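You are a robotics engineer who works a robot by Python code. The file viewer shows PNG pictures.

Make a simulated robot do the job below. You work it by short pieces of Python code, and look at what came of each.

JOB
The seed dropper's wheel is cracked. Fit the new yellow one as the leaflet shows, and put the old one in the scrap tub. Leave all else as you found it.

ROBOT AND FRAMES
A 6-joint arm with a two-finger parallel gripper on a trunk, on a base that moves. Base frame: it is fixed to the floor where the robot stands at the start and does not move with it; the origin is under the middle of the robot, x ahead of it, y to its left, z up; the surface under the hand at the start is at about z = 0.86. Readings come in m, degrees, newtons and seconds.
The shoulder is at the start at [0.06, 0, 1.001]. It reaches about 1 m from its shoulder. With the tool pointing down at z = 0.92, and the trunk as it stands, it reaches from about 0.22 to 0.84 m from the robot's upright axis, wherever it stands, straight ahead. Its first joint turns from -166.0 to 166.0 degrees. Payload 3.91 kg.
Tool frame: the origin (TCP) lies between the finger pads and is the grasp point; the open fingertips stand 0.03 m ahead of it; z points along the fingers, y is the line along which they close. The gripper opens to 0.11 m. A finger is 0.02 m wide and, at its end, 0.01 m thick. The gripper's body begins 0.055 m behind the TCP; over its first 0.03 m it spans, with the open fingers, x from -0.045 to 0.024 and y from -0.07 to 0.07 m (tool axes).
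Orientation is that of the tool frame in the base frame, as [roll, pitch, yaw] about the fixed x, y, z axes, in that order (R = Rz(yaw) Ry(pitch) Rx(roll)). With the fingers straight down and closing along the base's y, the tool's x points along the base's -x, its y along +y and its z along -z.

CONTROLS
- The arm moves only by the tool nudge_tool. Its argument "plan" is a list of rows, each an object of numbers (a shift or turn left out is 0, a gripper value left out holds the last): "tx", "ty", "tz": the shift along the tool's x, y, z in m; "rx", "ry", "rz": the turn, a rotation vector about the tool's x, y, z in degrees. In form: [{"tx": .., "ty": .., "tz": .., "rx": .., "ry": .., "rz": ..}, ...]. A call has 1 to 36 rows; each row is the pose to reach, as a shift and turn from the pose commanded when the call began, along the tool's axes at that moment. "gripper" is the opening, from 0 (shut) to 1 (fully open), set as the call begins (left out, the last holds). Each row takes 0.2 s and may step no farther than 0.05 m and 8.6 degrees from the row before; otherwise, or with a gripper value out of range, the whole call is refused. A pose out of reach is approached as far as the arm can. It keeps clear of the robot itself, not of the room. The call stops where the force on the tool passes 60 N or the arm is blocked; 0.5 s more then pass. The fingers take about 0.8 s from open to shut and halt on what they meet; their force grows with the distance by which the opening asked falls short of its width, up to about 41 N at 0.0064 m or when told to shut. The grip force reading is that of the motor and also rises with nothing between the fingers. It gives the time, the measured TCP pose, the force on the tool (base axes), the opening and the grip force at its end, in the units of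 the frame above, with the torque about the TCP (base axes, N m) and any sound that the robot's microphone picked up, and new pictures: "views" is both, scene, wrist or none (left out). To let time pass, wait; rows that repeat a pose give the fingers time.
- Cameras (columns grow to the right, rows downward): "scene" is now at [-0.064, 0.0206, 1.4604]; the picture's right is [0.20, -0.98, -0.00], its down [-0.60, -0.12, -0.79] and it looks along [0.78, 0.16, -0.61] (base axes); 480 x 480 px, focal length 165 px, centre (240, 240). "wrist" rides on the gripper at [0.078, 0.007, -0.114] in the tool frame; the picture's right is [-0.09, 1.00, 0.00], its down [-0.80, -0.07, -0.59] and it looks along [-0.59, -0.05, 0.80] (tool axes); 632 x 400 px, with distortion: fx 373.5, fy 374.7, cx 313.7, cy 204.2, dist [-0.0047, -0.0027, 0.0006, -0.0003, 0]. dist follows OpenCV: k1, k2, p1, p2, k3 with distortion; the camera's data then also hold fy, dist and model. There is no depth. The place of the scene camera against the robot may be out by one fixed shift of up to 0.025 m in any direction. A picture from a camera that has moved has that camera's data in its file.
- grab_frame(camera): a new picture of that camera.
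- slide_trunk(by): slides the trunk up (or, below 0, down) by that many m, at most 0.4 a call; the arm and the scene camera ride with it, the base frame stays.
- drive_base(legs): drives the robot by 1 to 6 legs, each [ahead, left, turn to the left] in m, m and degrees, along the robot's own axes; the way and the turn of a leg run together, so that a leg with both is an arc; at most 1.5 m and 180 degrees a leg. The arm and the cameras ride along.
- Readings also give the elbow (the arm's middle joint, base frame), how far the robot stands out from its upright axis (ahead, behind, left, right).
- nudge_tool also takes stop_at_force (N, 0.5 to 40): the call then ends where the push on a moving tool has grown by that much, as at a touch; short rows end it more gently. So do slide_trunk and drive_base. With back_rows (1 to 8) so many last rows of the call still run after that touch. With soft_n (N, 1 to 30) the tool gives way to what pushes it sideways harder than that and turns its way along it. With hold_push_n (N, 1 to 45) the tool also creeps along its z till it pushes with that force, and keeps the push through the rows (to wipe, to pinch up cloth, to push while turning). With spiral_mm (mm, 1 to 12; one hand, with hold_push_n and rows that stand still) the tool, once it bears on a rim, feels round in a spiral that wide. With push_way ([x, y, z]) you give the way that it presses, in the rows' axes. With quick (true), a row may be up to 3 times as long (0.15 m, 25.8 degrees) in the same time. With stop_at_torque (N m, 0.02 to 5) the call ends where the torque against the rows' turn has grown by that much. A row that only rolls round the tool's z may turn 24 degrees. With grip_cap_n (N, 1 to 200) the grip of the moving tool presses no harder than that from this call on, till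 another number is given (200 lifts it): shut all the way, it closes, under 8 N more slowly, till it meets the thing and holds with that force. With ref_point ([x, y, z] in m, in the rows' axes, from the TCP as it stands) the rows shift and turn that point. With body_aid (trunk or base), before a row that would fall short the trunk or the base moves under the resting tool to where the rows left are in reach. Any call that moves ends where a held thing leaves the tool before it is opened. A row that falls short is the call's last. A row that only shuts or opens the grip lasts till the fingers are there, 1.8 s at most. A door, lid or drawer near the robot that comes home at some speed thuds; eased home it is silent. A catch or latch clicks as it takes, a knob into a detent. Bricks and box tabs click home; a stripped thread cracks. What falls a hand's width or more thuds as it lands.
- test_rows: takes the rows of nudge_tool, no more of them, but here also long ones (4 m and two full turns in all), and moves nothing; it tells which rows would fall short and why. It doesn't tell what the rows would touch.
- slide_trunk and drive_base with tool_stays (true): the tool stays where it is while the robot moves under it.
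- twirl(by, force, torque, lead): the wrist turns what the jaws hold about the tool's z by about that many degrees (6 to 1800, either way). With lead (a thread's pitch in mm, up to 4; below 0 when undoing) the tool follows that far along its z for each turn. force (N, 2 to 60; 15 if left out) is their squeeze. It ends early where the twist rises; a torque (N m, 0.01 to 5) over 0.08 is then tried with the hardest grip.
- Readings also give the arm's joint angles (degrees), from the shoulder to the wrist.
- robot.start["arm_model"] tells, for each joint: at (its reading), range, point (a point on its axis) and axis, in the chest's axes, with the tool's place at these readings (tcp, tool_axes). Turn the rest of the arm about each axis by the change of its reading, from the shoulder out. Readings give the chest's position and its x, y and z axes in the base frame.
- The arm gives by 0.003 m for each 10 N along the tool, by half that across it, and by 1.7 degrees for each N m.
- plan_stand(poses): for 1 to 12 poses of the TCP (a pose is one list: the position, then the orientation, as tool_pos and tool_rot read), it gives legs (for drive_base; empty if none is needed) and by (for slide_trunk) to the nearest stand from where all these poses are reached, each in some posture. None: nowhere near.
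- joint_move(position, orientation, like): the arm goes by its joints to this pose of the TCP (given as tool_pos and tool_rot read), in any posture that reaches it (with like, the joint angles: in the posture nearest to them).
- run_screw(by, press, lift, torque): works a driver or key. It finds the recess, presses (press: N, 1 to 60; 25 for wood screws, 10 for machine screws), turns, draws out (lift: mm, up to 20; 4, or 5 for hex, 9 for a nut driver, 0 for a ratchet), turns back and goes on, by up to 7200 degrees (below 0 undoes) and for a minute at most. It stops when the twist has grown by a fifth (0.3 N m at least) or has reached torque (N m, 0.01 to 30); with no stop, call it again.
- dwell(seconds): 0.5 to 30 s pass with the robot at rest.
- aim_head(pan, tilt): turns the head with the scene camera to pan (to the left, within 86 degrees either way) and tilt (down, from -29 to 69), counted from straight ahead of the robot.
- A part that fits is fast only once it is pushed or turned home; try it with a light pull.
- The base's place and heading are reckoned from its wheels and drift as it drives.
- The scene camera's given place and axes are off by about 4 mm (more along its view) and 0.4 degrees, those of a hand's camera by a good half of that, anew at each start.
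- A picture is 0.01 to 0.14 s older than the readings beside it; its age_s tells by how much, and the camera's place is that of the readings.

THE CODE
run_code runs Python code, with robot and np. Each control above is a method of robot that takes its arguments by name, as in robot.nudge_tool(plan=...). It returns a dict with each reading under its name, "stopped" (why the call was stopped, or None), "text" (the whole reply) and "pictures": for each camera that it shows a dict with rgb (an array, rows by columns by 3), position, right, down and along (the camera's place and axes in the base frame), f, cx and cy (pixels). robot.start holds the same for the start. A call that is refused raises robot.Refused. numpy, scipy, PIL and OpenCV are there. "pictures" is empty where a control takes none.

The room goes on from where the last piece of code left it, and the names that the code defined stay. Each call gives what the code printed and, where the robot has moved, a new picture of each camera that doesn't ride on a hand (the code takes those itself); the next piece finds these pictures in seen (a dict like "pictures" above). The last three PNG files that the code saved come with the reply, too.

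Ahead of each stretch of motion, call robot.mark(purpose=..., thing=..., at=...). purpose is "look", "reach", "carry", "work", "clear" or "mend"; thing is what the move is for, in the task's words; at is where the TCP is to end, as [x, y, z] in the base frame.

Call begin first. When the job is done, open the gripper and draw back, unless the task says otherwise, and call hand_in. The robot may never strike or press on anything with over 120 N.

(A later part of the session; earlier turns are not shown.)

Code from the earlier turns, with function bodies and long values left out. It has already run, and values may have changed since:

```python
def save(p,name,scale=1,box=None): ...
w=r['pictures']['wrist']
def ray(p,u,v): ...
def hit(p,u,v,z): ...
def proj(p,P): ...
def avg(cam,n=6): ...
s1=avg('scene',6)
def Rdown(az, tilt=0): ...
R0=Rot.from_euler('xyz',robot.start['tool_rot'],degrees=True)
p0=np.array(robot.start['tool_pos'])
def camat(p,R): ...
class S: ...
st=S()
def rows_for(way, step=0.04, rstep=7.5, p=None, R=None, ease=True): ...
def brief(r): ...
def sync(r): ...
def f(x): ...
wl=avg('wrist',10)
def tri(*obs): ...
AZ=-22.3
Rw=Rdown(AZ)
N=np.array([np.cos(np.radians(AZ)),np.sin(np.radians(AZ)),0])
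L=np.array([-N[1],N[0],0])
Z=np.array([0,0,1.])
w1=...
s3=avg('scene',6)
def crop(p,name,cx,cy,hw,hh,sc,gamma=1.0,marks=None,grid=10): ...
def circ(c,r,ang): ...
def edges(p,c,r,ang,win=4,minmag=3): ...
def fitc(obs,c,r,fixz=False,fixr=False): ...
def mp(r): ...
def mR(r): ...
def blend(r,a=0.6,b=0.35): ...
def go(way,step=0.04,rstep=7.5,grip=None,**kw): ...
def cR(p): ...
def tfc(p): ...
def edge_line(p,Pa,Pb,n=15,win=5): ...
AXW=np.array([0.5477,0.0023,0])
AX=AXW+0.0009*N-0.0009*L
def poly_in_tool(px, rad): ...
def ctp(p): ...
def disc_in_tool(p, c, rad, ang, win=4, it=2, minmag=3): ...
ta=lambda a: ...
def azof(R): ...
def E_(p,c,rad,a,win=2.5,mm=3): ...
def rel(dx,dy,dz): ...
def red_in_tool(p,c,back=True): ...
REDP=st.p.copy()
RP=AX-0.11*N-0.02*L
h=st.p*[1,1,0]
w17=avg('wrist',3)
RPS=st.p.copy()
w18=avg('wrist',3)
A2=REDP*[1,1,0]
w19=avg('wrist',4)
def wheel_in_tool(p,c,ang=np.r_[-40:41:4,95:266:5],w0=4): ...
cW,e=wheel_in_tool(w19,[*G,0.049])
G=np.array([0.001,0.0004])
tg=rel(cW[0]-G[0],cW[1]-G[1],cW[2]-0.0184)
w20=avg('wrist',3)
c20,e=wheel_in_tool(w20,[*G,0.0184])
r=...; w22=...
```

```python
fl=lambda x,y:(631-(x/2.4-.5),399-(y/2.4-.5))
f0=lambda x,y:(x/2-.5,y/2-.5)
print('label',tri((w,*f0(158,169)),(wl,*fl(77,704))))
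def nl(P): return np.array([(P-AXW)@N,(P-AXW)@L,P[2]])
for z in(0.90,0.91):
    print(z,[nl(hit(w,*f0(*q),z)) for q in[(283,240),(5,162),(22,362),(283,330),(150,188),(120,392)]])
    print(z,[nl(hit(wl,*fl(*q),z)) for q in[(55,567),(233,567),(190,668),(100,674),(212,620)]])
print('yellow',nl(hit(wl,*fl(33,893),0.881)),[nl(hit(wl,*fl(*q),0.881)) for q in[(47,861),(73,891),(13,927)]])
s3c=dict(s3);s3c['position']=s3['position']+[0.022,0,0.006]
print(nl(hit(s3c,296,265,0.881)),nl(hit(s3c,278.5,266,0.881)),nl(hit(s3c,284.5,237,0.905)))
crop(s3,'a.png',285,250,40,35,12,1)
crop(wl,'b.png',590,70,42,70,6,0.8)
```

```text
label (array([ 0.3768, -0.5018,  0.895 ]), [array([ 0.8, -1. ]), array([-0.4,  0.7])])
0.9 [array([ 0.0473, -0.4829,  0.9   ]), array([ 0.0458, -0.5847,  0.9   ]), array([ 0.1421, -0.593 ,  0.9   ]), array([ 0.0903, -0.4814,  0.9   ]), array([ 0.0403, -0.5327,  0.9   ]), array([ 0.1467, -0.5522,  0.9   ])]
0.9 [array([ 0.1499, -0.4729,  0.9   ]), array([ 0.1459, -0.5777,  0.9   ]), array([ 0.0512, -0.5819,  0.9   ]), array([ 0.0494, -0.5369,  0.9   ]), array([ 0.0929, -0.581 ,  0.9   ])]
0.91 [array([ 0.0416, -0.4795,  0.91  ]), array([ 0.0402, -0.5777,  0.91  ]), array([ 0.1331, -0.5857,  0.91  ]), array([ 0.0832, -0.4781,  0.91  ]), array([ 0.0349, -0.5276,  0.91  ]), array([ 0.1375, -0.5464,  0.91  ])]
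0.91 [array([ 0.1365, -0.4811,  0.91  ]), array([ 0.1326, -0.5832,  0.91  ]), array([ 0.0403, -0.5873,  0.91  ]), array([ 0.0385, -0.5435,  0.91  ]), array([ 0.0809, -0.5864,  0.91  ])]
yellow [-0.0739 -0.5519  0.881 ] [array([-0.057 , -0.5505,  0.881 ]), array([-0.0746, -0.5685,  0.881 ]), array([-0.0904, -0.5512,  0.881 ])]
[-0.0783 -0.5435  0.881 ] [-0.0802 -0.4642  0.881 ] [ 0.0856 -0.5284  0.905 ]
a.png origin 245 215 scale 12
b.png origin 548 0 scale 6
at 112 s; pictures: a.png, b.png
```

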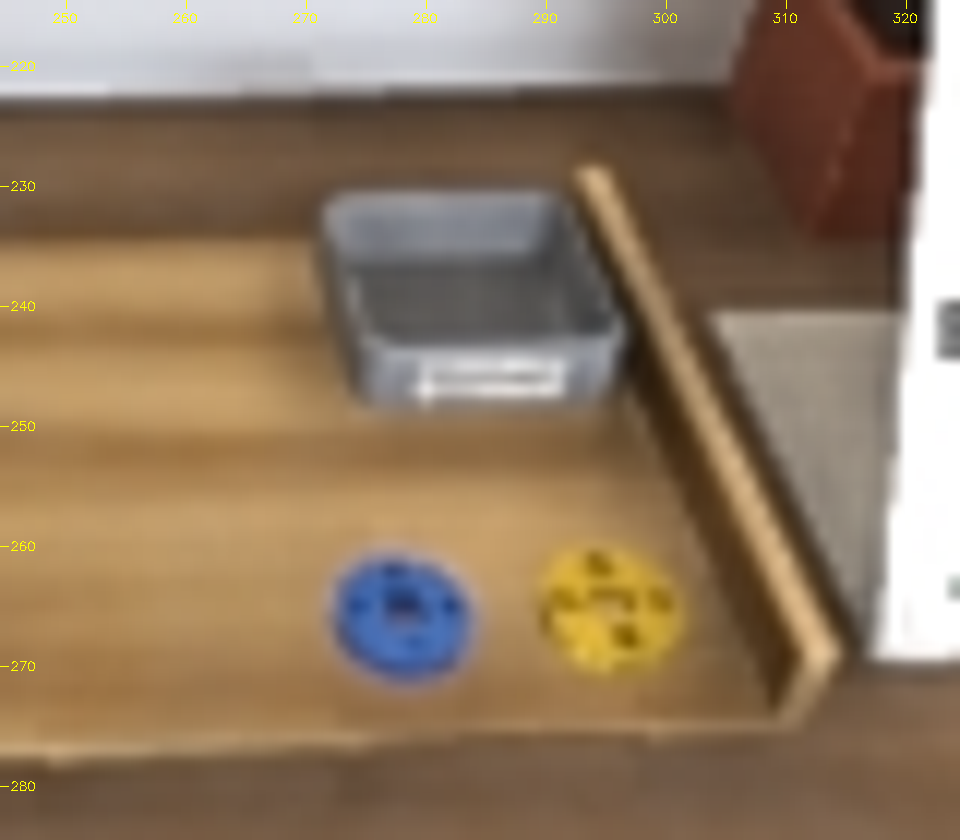

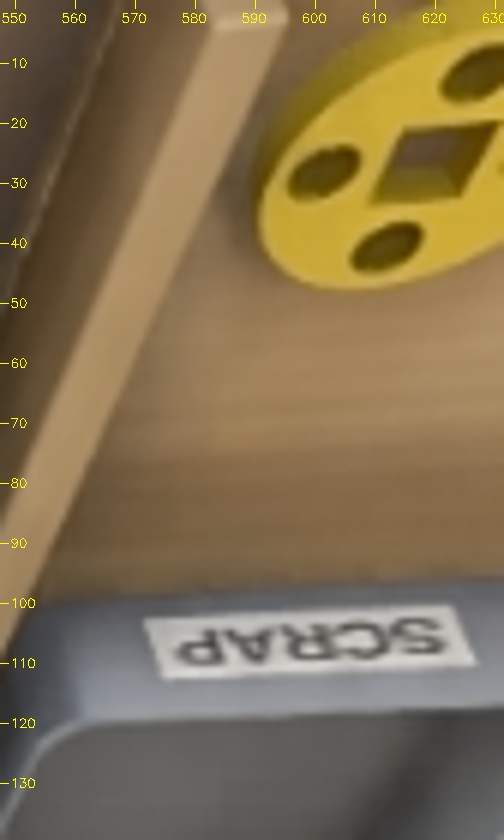

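```python
print('leaflet foot',nl(hit(wl,*fl(262,930),0.868)),nl(hit(wl,*fl(1073,853),0.868)))
print('rail',nl(hit(wl,*fl(100,945),0.905)),nl(hit(wl,*fl(245,590),0.905)))
print('left rail',tri((w1,300/2.4,62/2.4),(w,*f0(1264,55))),nl(hit(w1,351/2.4,38/2.4,0.87)),nl(hit(w1,301/2.4,62/2.4,0.905)),nl(hit(w1,301/2.4,62/2.4,0.915)))
s1c=dict(s1);s1c['position']=s1['position']+[0.02,0,0.008]
mk=[proj(s1c,p0+R0.apply([x,y,z])) for x in(-0.045,0.024) for y in(-0.07,0.07) for z in(-0.055,-0.085)]+[proj(s1c,p0+R0.apply([0,y,0.027])) for y in(-0.06,0.06)]
crop(s1,'a.png',100,230,55,55,9,0.8,marks=mk)
TUB=AXW+0.088*N-0.532*L
h=st.p*[1,1,0]
way=[(h+1.005*Z-0.025*L,None,0.028),(TUB+1.0*Z+0.05*L-0.008*N,None,0.046),(TUB+0.985*Z+0.012*L,None,0.042),(TUB+0.965*Z,None,0.025)]
print(robot.test_rows(plan=rows_for(way)[0])['text'])
```

```text
leaflet foot [-0.0947 -0.652   0.868 ] [-0.0977 -1.0727  0.868 ]
rail [-0.1191 -0.6023  0.905 ] [ 0.115  -0.5942  0.905 ]
left rail (array([ 0.3712, -0.0966,  0.8994]), [array([-0.1, -0.2]), array([-0.2,  0.3])]) [-0.1266 -0.1531  0.87  ] [-0.1264 -0.1555  0.905 ] [-0.1279 -0.1507  0.915 ]
a.png origin 45 175 scale 9
every row is in reach
at 112 s; pictures: scene, a.png
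```

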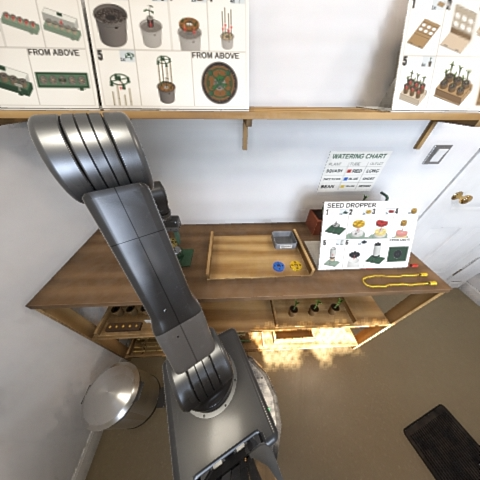

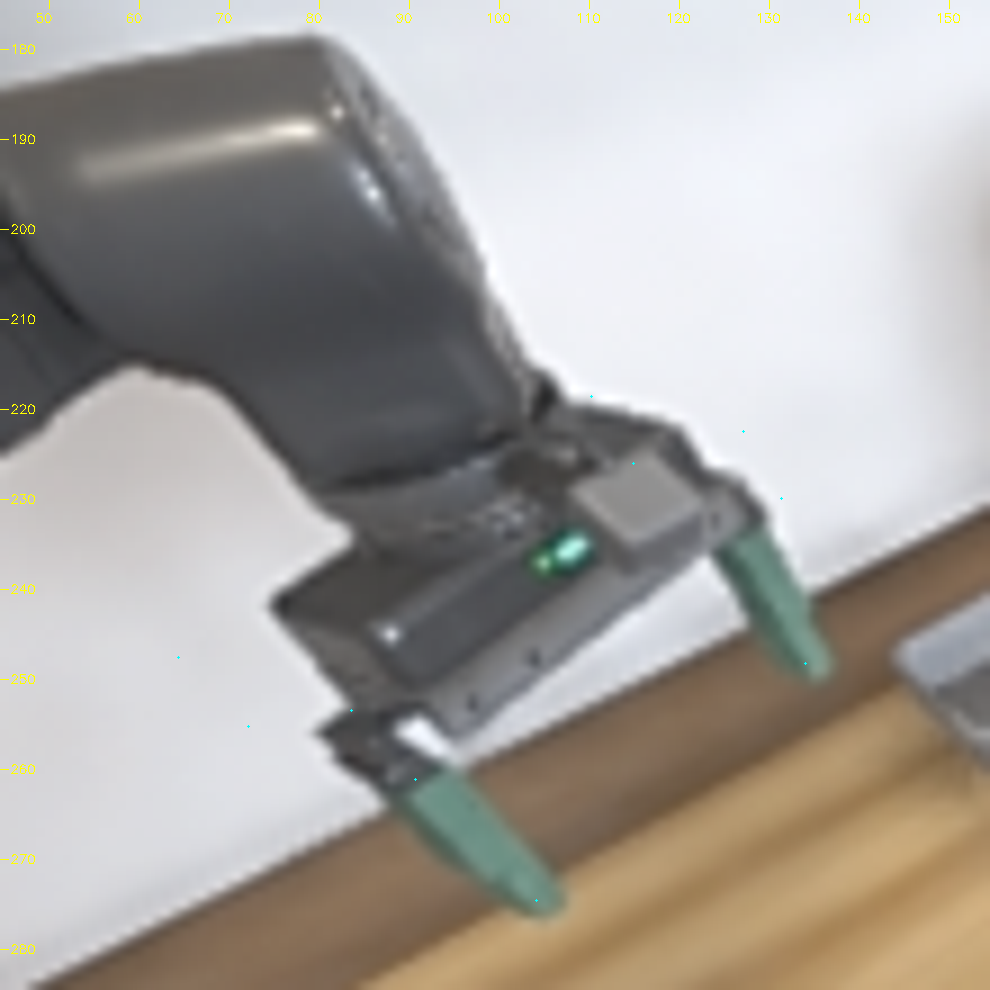

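```python
robot.mark(purpose='carry',thing="cracked wheel to the scrap tub",at=list(map(float,TUB+0.90*Z)))
r=go(way)
w23=avg('wrist',3);r23=r;save(w23,'a.png',2);print(tfc(w23)[0])
```

```text
{'t': 115.1, 'tool_pos': [0.4272, -0.5237, 0.9644], 'tool_rot': [179.9, 0.1, 157.5], 'ft_force': [0.7, 0.0, -0.5], 'ft_torque': [0.0, 0.04, 0.0], 'width': 0.0506, 'grasp_force': 18.4, 'joint angles': [49.2, 50.4, 0.0, 54.7, 0.2, 74.6, -26.8], 'stopped': None}
  > joints allow a turn about the tool's z of: [200.0, -140.0]
  err mm (N,L,Z) [ 0.1 -0.4 -0.6] deg [ 0.1 -0.1 -0.2]
[ 0.4266 -0.5228  0.9653]
at 115 s; pictures: scene, a.png
```

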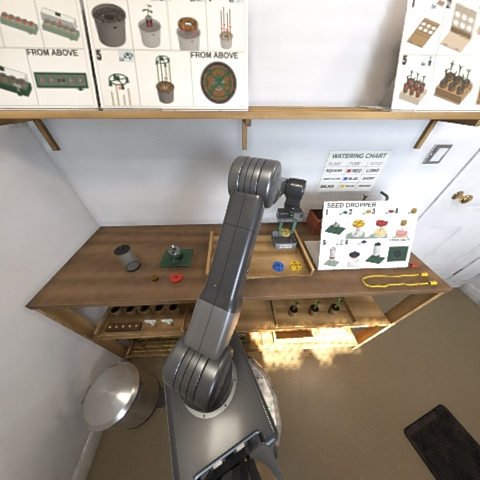

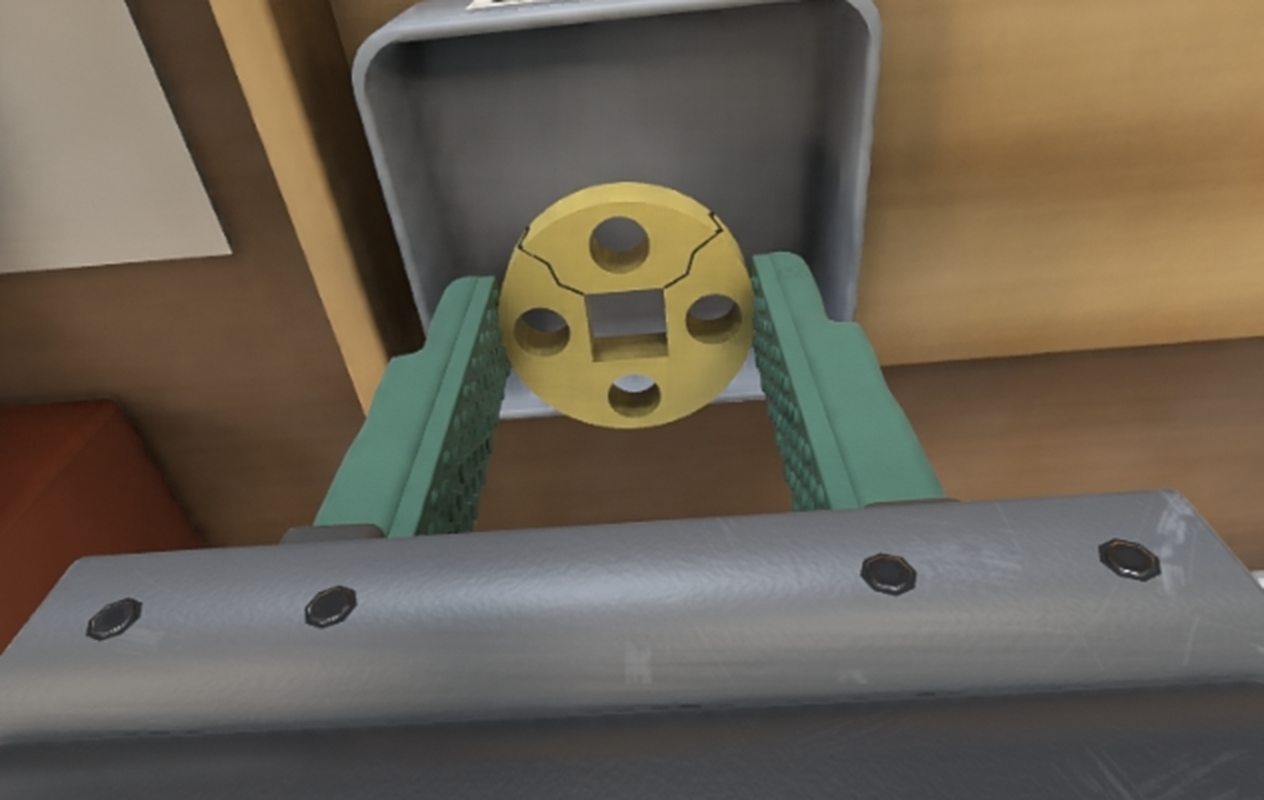

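```python
q=[nl(hit(w23,*f0(*q),0.91)) for q in[(392,200),(858,200),(620,22),(530,410)]];print(q)
cl=(q[0][1]+q[1][1])/2;cn=(q[2][0]+q[3][0])/2;print(cl,cn)
if abs(cl+0.532)<0.004 and abs(cn-0.088)<0.008:
    TUB=AXW+0.088*N+cl*L
    r=go([(TUB+0.912*Z,None)],step=0.014)
    r=go([(TUB+0.892*Z,None)],step=0.003,stop_at_force=2.5)
    w24=avg('wrist',3);r24=r;save(w24,'a.png',2)
```

```text
[array([ 0.0695, -0.5846,  0.91  ]), array([ 0.0793, -0.4762,  0.91  ]), array([ 0.0372, -0.528 ,  0.91  ]), array([ 0.1327, -0.5627,  0.91  ])]
-0.530409610470908 0.0849290986057681
{'t': 116.4, 'tool_pos': [0.4276, -0.5215, 0.9116], 'tool_rot': [179.9, 0.1, 157.5], 'ft_force': [-0.6, -0.1, 0.1], 'ft_torque': [0.0, -0.01, -0.03], 'width': 0.0506, 'grasp_force': 19.2, 'joint angles': [49.0, 53.5, 0.0, 58.1, 0.2, 68.2, -26.7], 'stopped': None}
  > joints allow a turn about the tool's z of: [200.0, -140.0]
  err mm (N,L,Z) [-0.4  0.2 -0.4] deg [ 0.1 -0.1 -0.2]
{'t': 117.7, 'tool_pos': [0.4266, -0.5231, 0.9055], 'tool_rot': [179.9, 0.1, 157.5], 'ft_force': [0.9, -0.8, 0.0], 'ft_torque': [-0.04, 0.0, 0.0], 'width': 0.0506, 'grasp_force': 18.7, 'joint angles': [49.1, 54.1, 0.0, 58.0, 0.2, 67.7, -26.8], 'stopped': "stopped in row 4: the force on the tool changed by as much as was asked; the commanded pose now lies on the row's line, as far along as the tool got"}
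  > joints allow a turn about the tool's z of: [200.0, -140.0]
  > stopped in row 4: the force on the tool changed by as much as was asked; the commanded pose now lies on the row's line, as far along as the tool got
  err mm (N,L,Z) [-0.7 -1.6  0. ] deg [ 0.1 -0.1 -0.2]
at 118 s; pictures: scene, a.png
```

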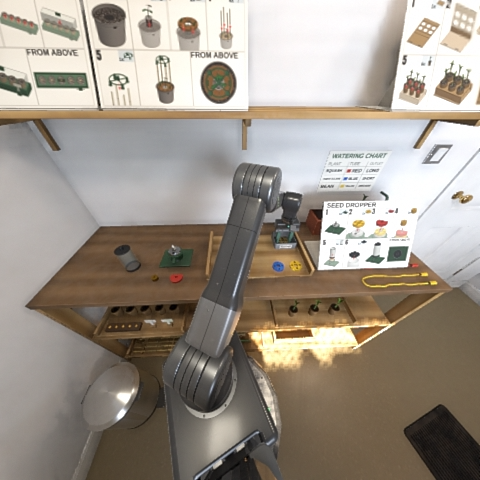

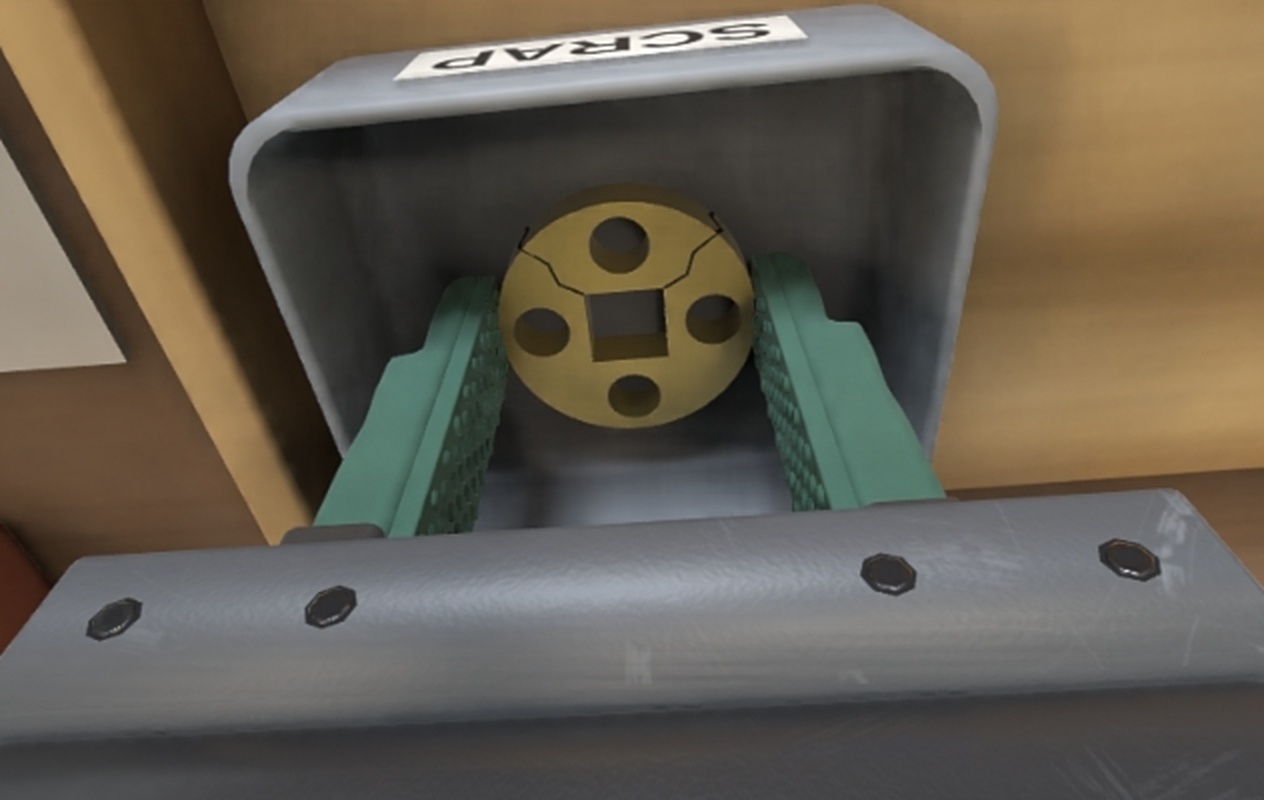

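```python
robot.mark(purpose='clear',thing="cracked wheel",at=list(map(float,TUB+0.96*Z)))
r=go([(st.p,None)],grip=0.58)
YW=hit(wl,*fl(33,893),0.884)*[1,1,0];print(nl(YW))
Ry=Rdown(AZ-90)
robot.mark(purpose='reach',thing="new yellow wheel",at=list(map(float,YW+0.902*Z)))
r=go([(TUB+0.955*Z,None,0.018),(TUB+0.972*Z-0.025*N,Rdown(AZ-15)),(YW+0.962*Z+0.03*N+0.004*L,Rdown(AZ-73.5)),(YW+0.935*Z,Ry,0.015)],rstep=8.4)
w25=avg('wrist',4);r25=r;save(w25,'a.png',2);f25=crop(w25,'b.png',314,125,80,70,8,0.7)
```

```text
{'t': 119.0, 'tool_pos': [0.4284, -0.523, 0.9046], 'tool_rot': [179.8, 0.0, 157.5], 'ft_force': [-0.2, 0.2, 0.4], 'ft_torque': [0.02, 0.02, -0.01], 'width': 0.0634, 'grasp_force': 0.2, 'joint angles': [49.1, 54.2, 0.0, 57.9, 0.2, 67.8, -26.7], 'stopped': None}
  > mean force: [-0.09, 0.1, 0.02]
  > joints allow a turn about the tool's z of: [200.0, -140.0]
  err mm (N,L,Z) [ 1.  -0.9 -0.9] deg [ 0.2 -0.  -0.2]
[-0.0761 -0.5537  0.    ]
{'t': 122.5, 'tool_pos': [0.2668, -0.4836, 0.9343], 'tool_rot': [-179.9, -0.3, 67.6], 'ft_force': [0.1, 0.4, 0.2], 'ft_torque': [0.0, 0.03, -0.03], 'width': 0.0634, 'grasp_force': 0.0, 'joint angles': [59.7, 39.5, 0.0, 80.8, 0.2, 59.8, 52.6], 'stopped': None}
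  > joints allow a turn about the tool's z of: [120.0, -220.0]
  err mm (N,L,Z) [ 0.6 -2.5 -0.7] deg [ 0.3  0.1 -0.1]
b.png origin 234 55 scale 8
at 123 s; pictures: scene, a.png, b.png
```

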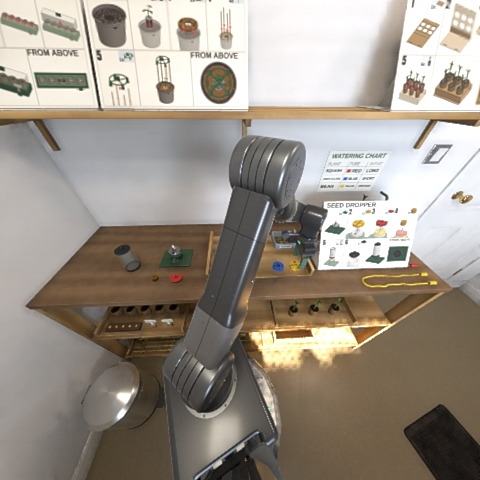

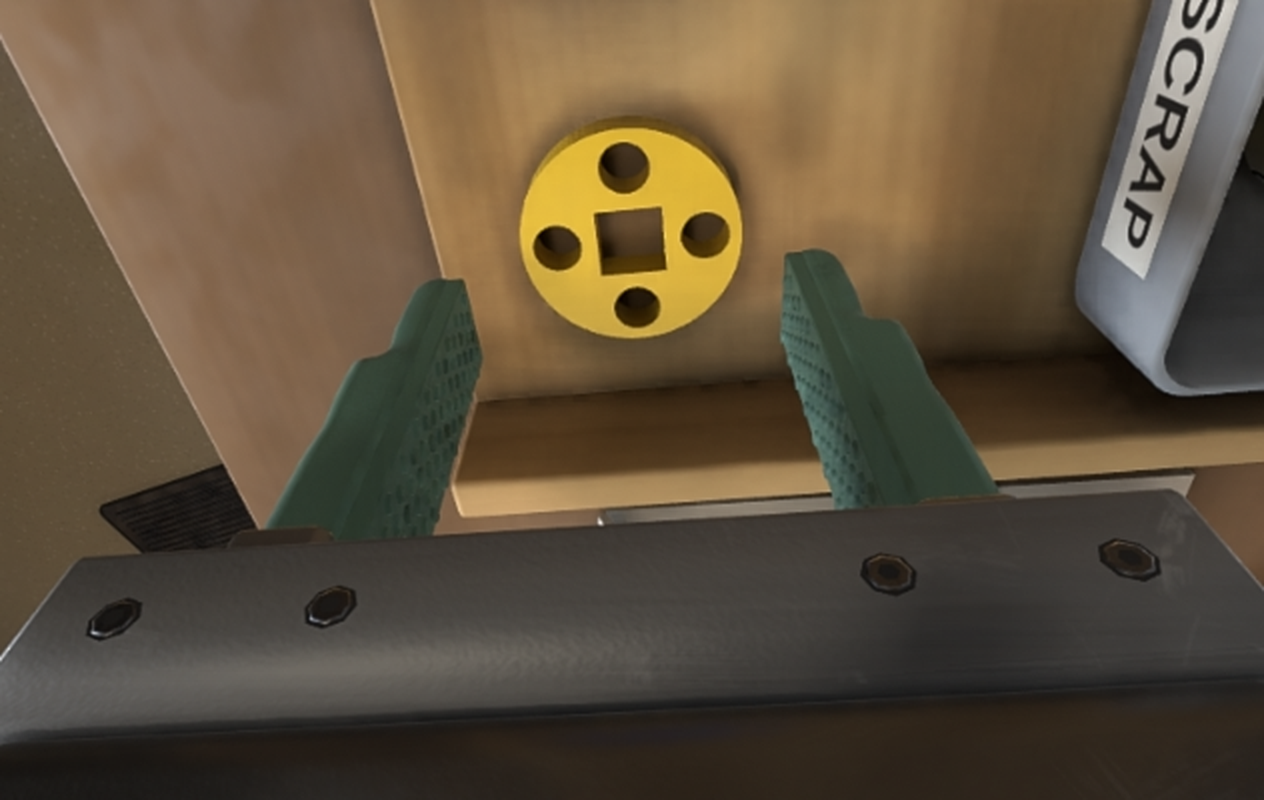

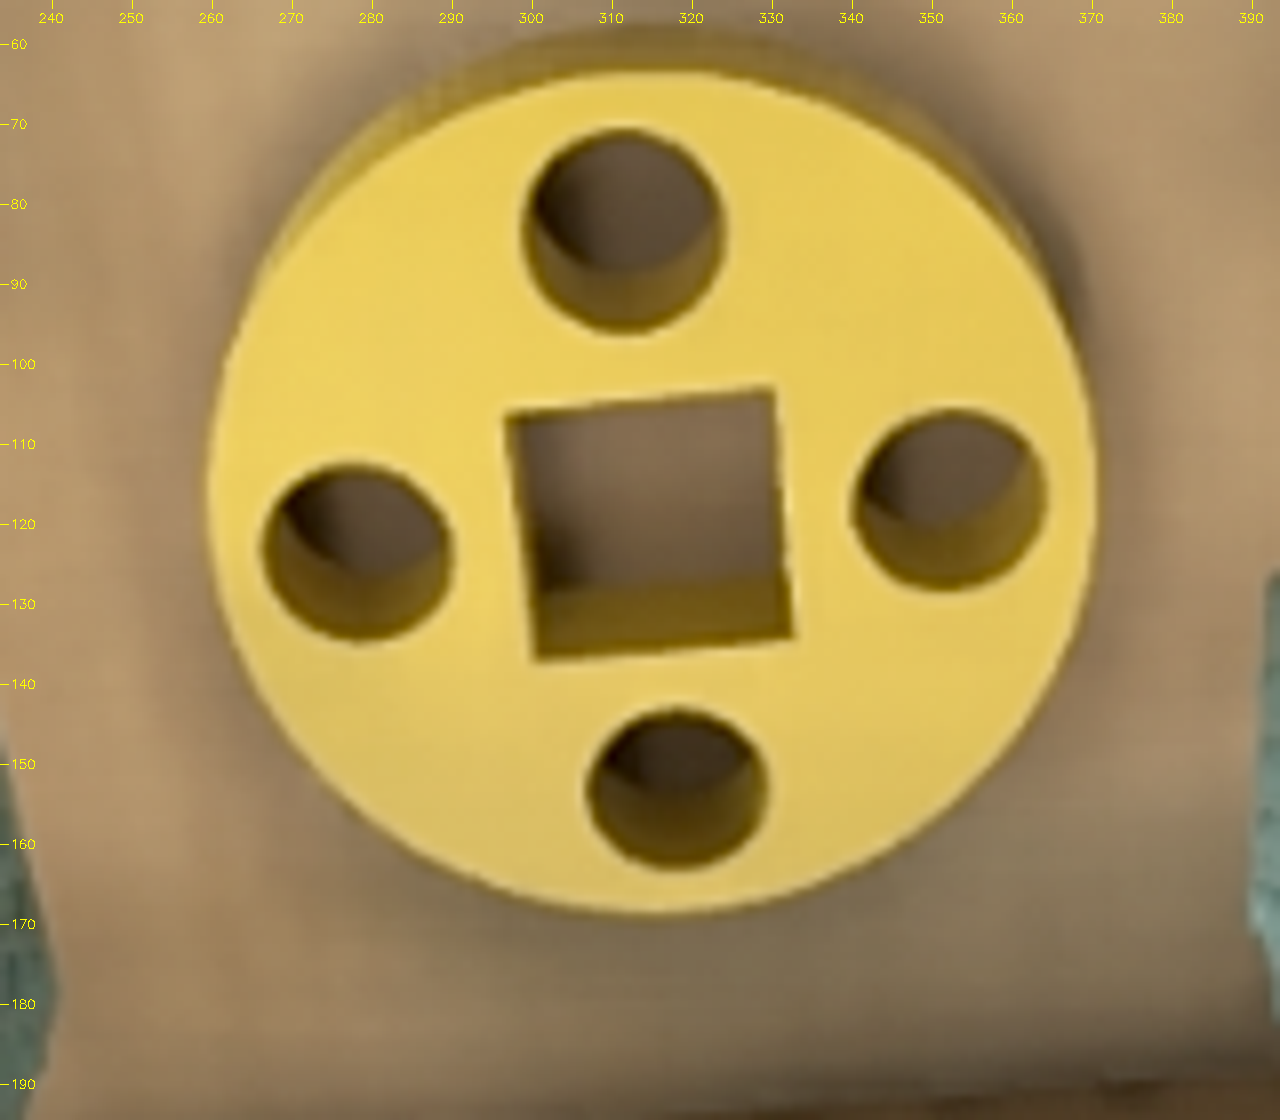

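```python
def holes(p,c):
    cam=ctp(p);out=[]
    for a in(0,90,180,270):
        h=np.array(c)+0.0172*np.array([np.cos(np.radians(a)),np.sin(np.radians(a)),0]);rad=0.0056
        for win in(3,1.5):
            E=edges(cam,h,rad,np.arange(0,360,10.),win=win,minmag=2);hh,rad,_=fitc([(cam,E)],h,rad,fixz=True);h[:2]=hh[:2]
        out.append(h)
    o=np.array(out);m=o.mean(0);d=o-m
    return m,np.mean((np.degrees(np.arctan2(d[:,1],d[:,0]))+45)%90-45),np.linalg.norm(d,axis=1)
cY,e=wheel_in_tool(w25,[0.005,0.002,0.049]);print(cY,e,holes(w25,cY));print(holes(w19,cW),holes(w20,c20),holes(w22,c20))
tg=rel(cY[0]-G[0],cY[1]-G[1],cY[2]-0.0186)
r=go([(tg+0.012*Z,None,0.01),(tg+0.004*Z,None,0.008),(tg,None,0.003)])
w26=avg('wrist',3);r26=r;c26,e=wheel_in_tool(w26,[*G,0.0184]);print(c26,e)
if abs(c26[1]-G[1])<0.0015 and abs(c26[2]-0.0182)<0.0013 and abs(c26[0]-G[0])<0.002:
    r=go([(st.p,None)],grip=0,grip_cap_n=25)
    w27=avg('wrist',3);r27=r;crop(w27,'a.png',314,145,100,75,6,0.7);print(holes(w27,c26))
```

```text
[0.0045 0.0018 0.0502] 0.044651452941080194 (array([0.0045, 0.0018, 0.0502]), np.float64(-0.2749157614288116), array([0.0174, 0.0174, 0.0174, 0.0174]))
(array([0.0004, 0.0012, 0.0494]), np.float64(-0.03991954958158672), array([0.0174, 0.0174, 0.0174, 0.0174])) (array([0.0013, 0.0008, 0.0173]), np.float64(-0.06990858729669647), array([0.0174, 0.0174, 0.0174, 0.0175])) (array([0.0012, 0.0007, 0.0173]), np.float64(0.07484205313113712), array([0.0173, 0.0173, 0.0174, 0.0173]))
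{'t': 124.2, 'tool_pos': [0.2697, -0.4787, 0.9028], 'tool_rot': [180.0, -0.2, 67.6], 'ft_force': [0.1, -0.2, -0.2], 'ft_torque': [-0.04, 0.0, 0.02], 'width': 0.0634, 'grasp_force': 0.0, 'joint angles': [59.2, 41.9, 0.0, 82.8, 0.2, 55.4, 53.0], 'stopped': None}
  > joints allow a turn about the tool's z of: [120.0, -220.0]
  err mm (N,L,Z) [-0.  -0.4 -0.6] deg [ 0.2 -0.  -0.1]
[-0.0006  0.0006  0.0191] 0.029959216084153584
{'t': 125.1, 'tool_pos': [0.2686, -0.4781, 0.9025], 'tool_rot': [-179.9, -0.4, 67.6], 'ft_force': [-1.2, 0.1, 0.2], 'ft_torque': [-0.01, 0.0, -0.01], 'width': 0.0504, 'grasp_force': 20.1, 'joint angles': [59.3, 41.9, 0.0, 82.7, 0.2, 55.6, 52.9], 'stopped': None}
  > mean force: [-0.08, -0.02, -0.04]
  > joints allow a turn about the tool's z of: [120.0, -220.0]
  err mm (N,L,Z) [-1.3 -0.2 -0.9] deg [ 0.4  0.1 -0.1]
a.png origin 214 70 scale 6
(array([-0.    ,  0.0006,  0.0191]), np.float64(-0.04093953922129323), array([0.0175, 0.0174, 0.0175, 0.0175]))
at 125 s; pictures: scene, a.png
```

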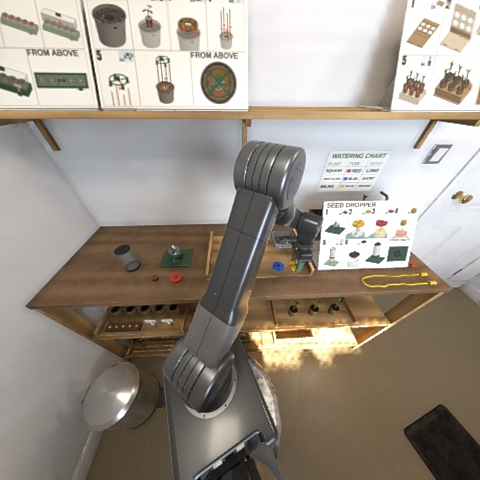

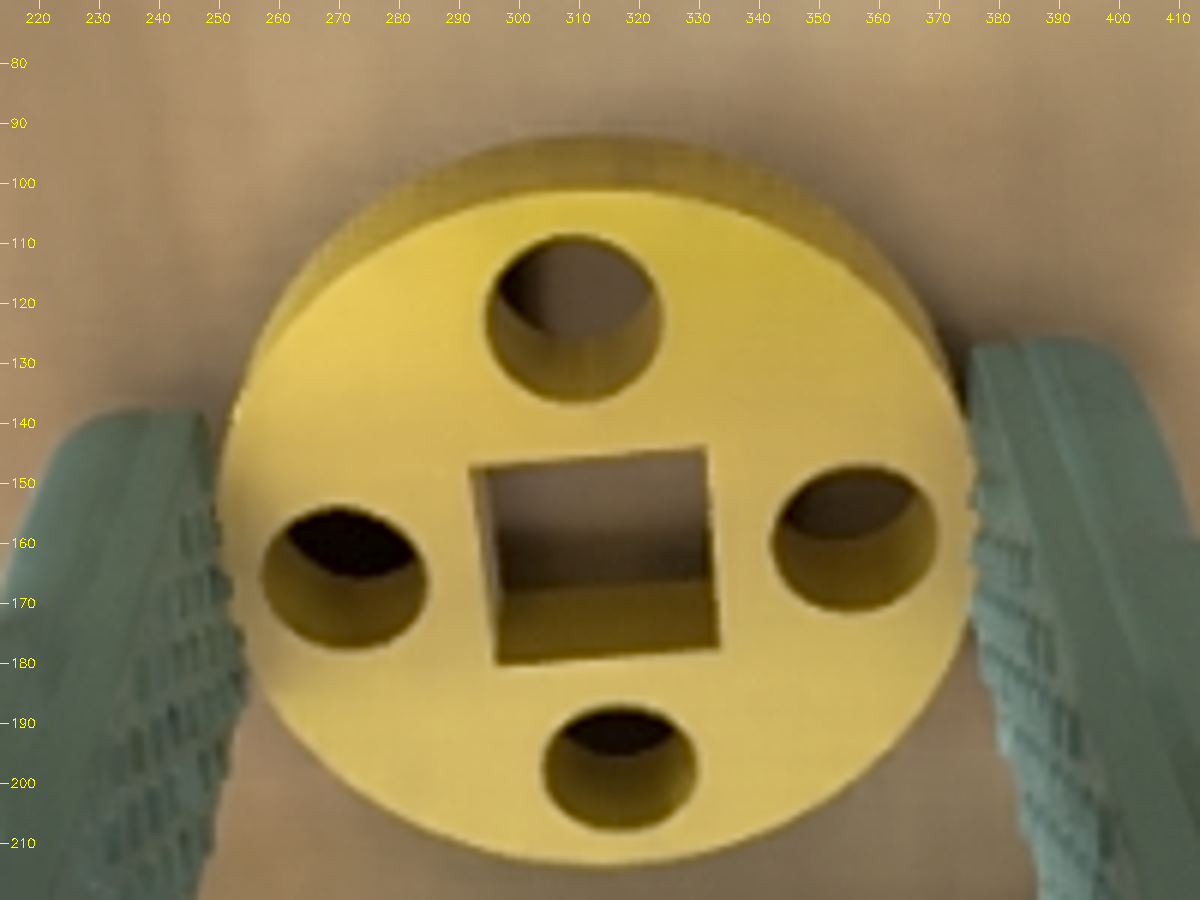

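```python
cH=np.array([0.0002,0.0006,0.0186])
A3=np.array([0.5492,0.0022,0]);h=st.p*[1,1,0]
robot.mark(purpose='carry',thing="new yellow wheel",at=list(map(float,A3+0.955*Z)))
r=go([(h+0.925*Z,None,0.012),(h+0.965*Z+0.03*L,Rdown(AZ-82),0.03),(A3+1.005*Z-0.06*L-0.008*N,Rdown(AZ-6),0.042),(A3+1.0*Z-0.012*L,Rw,0.026),(A3+0.993*Z,Rw,0.008)],rstep=8.4)
w28=avg('wrist',4);r28=r;f28=crop(w28,'b.png',314,125,100,95,6,0.7);print(holes(w28,cH),tfc(w28)[0])
def drophole(p,z):
    cam=ctp(p);h=np.array([0.018,0.0006,z]);rad=0.006
    for win in(5,2):
        E=edges(cam,h,rad,ta(np.arange(-105,106,7.)),win=win,minmag=3);hh,rad,e=fitc([(cam,E)],h,rad,fixz=True);h[:2]=hh[:2]
    return h-[0.0174,0,0],rad,e
print(drophole(w22,0.0673),drophole(w28,(mp(r)[2]+tfc(w28)[0][2])/2-0.9258))
```

```text
{'t': 130.1, 'tool_pos': [0.5481, 0.0005, 0.9935], 'tool_rot': [179.9, -0.3, 157.6], 'ft_force': [-0.6, 0.2, 0.0], 'ft_torque': [-0.02, 0.01, 0.02], 'width': 0.0505, 'grasp_force': 24.0, 'joint angles': [-7.7, 30.9, 0.0, 84.0, 0.1, 65.3, 30.0], 'stopped': None}
  > joints allow a turn about the tool's z of: [140.0, -200.0]
  err mm (N,L,Z) [-0.4 -2.   0.5] deg [ 0.1  0.3 -0.1]
b.png origin 214 30 scale 6
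(array([0.0003, 0.0006, 0.0186]), np.float64(-0.011330181000351658), array([0.0174, 0.0173, 0.0174, 0.0174])) [ 0.5477 -0.0001  0.9934]
(array([0.0001, 0.0001, 0.0673]), np.float64(0.0060912254321491555), np.float64(0.043159491515930466)) (array([-0.0004,  0.0025,  0.0676]), np.float64(0.006095852485111724), np.float64(0.03602842428064926))
at 130 s; pictures: scene, b.png
```

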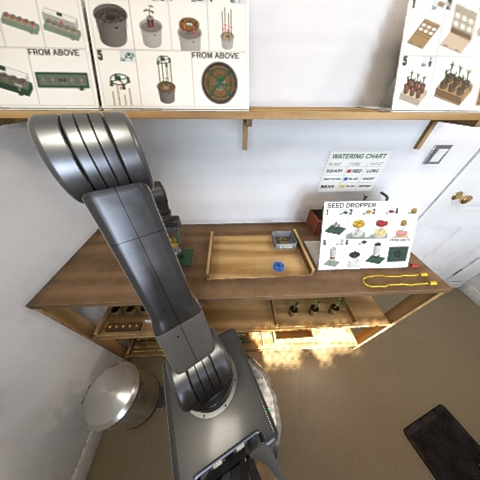

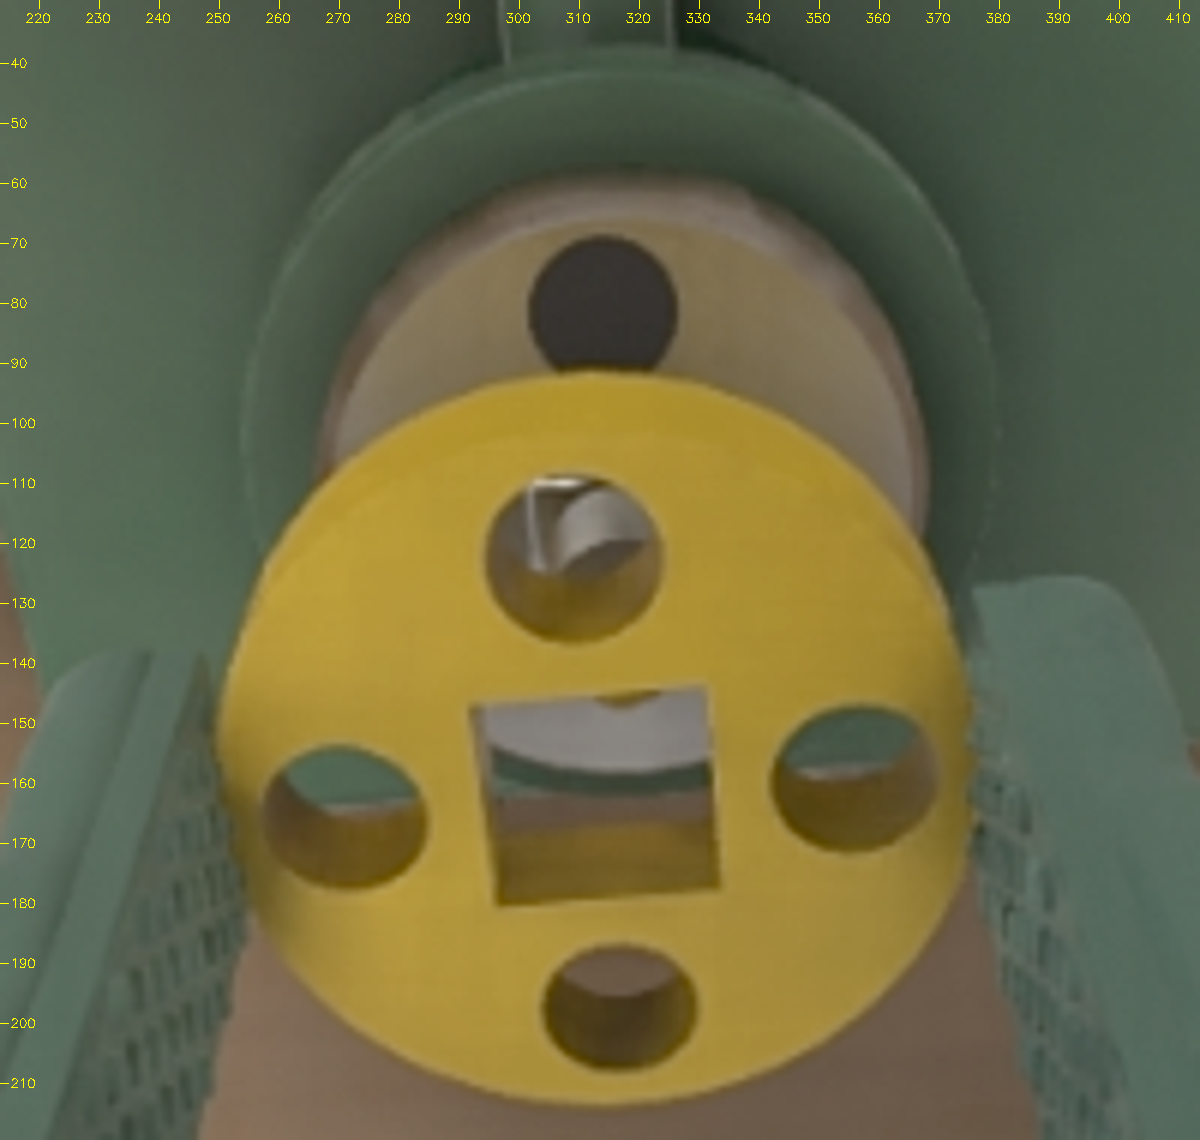

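```python
tg=rel(-0.0006,0.0017,0.0265)
r=go([(tg+0.019*Z,None,0.005),(tg,None,0.005)],stop_at_force=3)
w29=avg('wrist',4);r29=r;f29=crop(w29,'b.png',314,145,80,75,7,0.7);print(holes(w29,cH),tfc(w29)[0])
```

```text
{'t': 132.0, 'tool_pos': [0.5503, 0.0028, 0.9654], 'tool_rot': [179.9, -0.3, 157.6], 'ft_force': [0.2, 0.7, -0.3], 'ft_torque': [0.0, 0.0, 0.0], 'width': 0.0505, 'grasp_force': 24.1, 'joint angles': [-7.9, 33.1, 0.0, 85.5, 0.1, 61.5, 30.2], 'stopped': None}
  > joints allow a turn about the tool's z of: [140.0, -200.0]
  err mm (N,L,Z) [ 0.2 -0.7 -1.1] deg [ 0.1  0.3 -0.1]
b.png origin 234 70 scale 7
(array([0.0003, 0.0006, 0.0186]), np.float64(-0.00918705340347259), array([0.0174, 0.0173, 0.0174, 0.0174])) [0.5509 0.0037 0.9663]
at 132 s; pictures: scene, b.png
```

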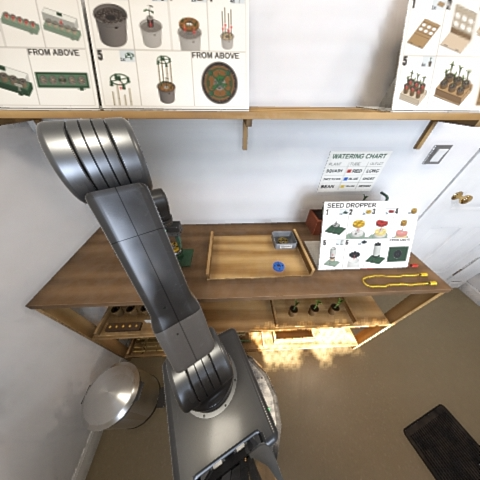

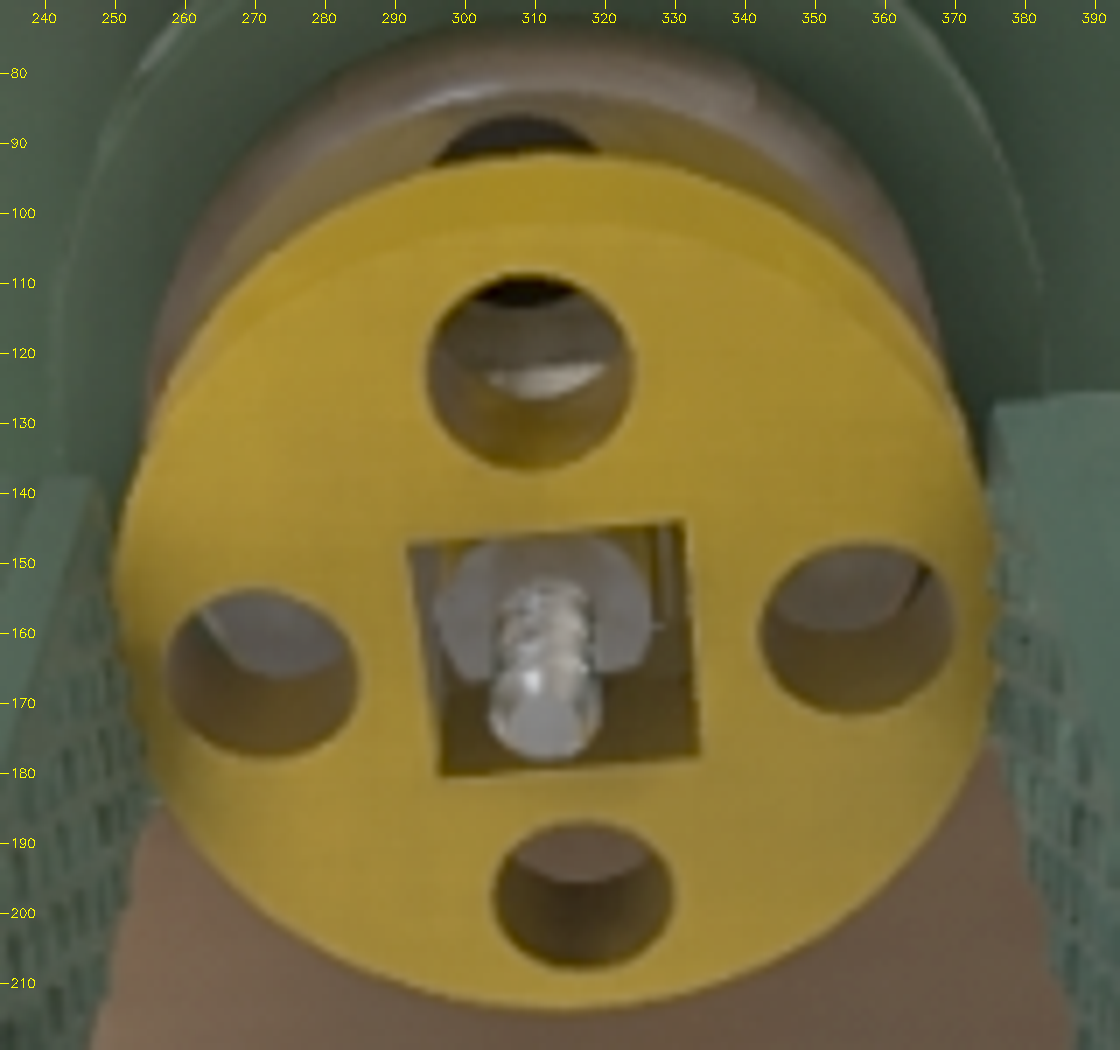

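```python
robot.mark(purpose='work',thing="new yellow wheel",at=list(map(float,A3+0.954*Z)))
a=rel(0.0008,-0.0007,0.0005);Rk=st.R
r=go([(a,None),(a-0.018*Z,None,0.002)],stop_at_force=5)
if r['stopped']: st.R=Rk;st.p=np.r_[a[:2],mp(r)[2]]
w30=avg('wrist',4);r30=r;f30=crop(w30,'b.png',314,145,100,75,6,0.7);print(holes(w30,cH),tfc(w30)[0])
```

```text
{'t': 134.4, 'tool_pos': [0.5489, 0.0023, 0.9553], 'tool_rot': [179.9, -0.3, 157.6], 'ft_force': [-0.3, 1.0, -0.6], 'ft_torque': [0.0, 0.0, 0.02], 'width': 0.0505, 'grasp_force': 24.4, 'joint angles': [-7.9, 34.0, 0.0, 86.3, 0.1, 59.8, 30.2], 'stopped': "stopped in row 10: the force on the tool changed by as much as was asked; the commanded pose now lies on the row's line, as far along as the tool got"}
  > joints allow a turn about the tool's z of: [140.0, -200.0]
  > stopped in row 10: the force on the tool changed by as much as was asked; the commanded pose now lies on the row's line, as far along as the tool got
  err mm (N,L,Z) [0. 0. 0.] deg [0. 0. 0.]
b.png origin 214 70 scale 6
(array([0.0003, 0.0006, 0.0186]), np.float64(-0.02409069057045521), array([0.0174, 0.0174, 0.0174, 0.0174])) [0.5497 0.0018 0.9541]
at 134 s; pictures: scene, b.png
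```

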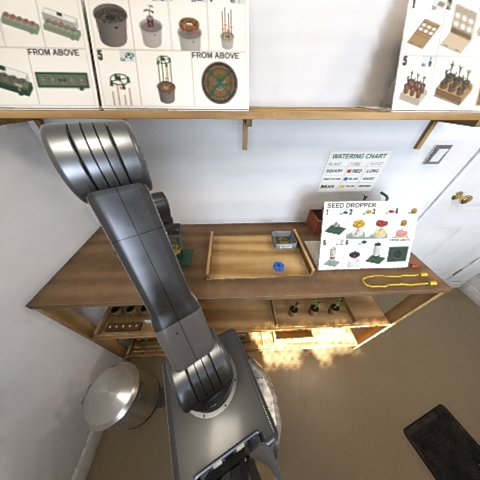

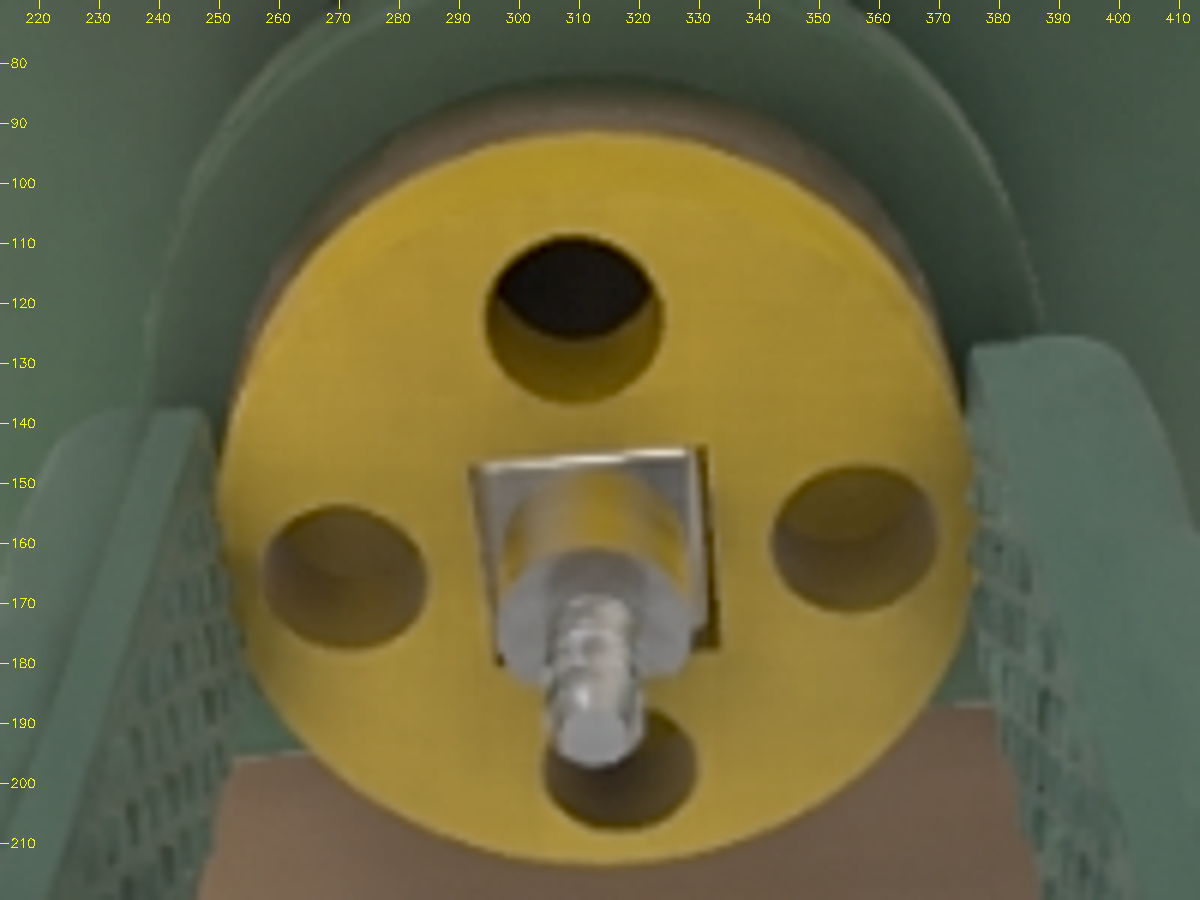

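```python
robot.mark(purpose='clear',thing="new yellow wheel",at=list(map(float,A3+0.99*Z)))
r=go([(st.p,None)],grip=0.62)
w31=avg('wrist',3);r31=r;c31,e=wheel_in_tool(w31,cH);print(c31,holes(w31,c31));crop(w31,'a.png',314,145,100,75,6,0.7)
h=st.p*[1,1,0];RP2=np.array([0.4378,0.0243,0])
robot.mark(purpose='reach',thing="seed dropper's red brush plate",at=list(map(float,RP2+0.894*Z)))
r=go([(h+0.985*Z,None,0.016),(h+0.995*Z-0.025*N-0.004*L,None,0.03),(RP2+0.97*Z+0.02*N+0.003*L,None,0.036),(RP2+0.94*Z,None,0.036),(RP2+0.91*Z,None,0.011)])
w32=avg('wrist',3);r32=r;c32,e=red_in_tool(w32,[*G,0.034]);print(c32,e);crop(w32,'b.png',314,135,100,75,6,0.7)
```

```text
{'t': 134.9, 'tool_pos': [0.5486, 0.002, 0.9556], 'tool_rot': [-180.0, -0.4, 157.6], 'ft_force': [-0.4, 0.8, 0.8], 'ft_torque': [0.0, -0.06, 0.03], 'width': 0.0683, 'grasp_force': 0.0, 'joint angles': [-7.8, 34.0, 0.0, 86.3, 0.1, 59.9, 30.2], 'stopped': None}
  > mean force: [-0.14, -0.08, -0.12]
  > joints allow a turn about the tool's z of: [140.0, -200.0]
  err mm (N,L,Z) [-0.3 -1.4  0.3] deg [ 0.   0.4 -0.1]
[0.0002 0.0006 0.019 ] (array([0.0002, 0.0007, 0.019 ]), np.float64(-0.036799382098305244), array([0.0174, 0.0174, 0.0175, 0.0174]))
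a.png origin 214 70 scale 6
{'t': 137.6, 'tool_pos': [0.4362, 0.0236, 0.9096], 'tool_rot': [179.9, -0.2, 157.6], 'ft_force': [-0.2, -0.7, -0.8], 'ft_torque': [0.06, -0.03, 0.0], 'width': 0.0683, 'grasp_force': 0.1, 'joint angles': [-13.5, 27.3, 0.0, 108.0, 0.0, 44.8, 35.9], 'stopped': None}
  > joints allow a turn about the tool's z of: [130.0, -200.0]
  err mm (N,L,Z) [-1.2 -1.3 -0.4] deg [ 0.1  0.2 -0.1]
[0.0028 0.0011 0.0323] 0.1896786729472799
b.png origin 214 60 scale 6
at 138 s; pictures: scene, a.png, b.png
```

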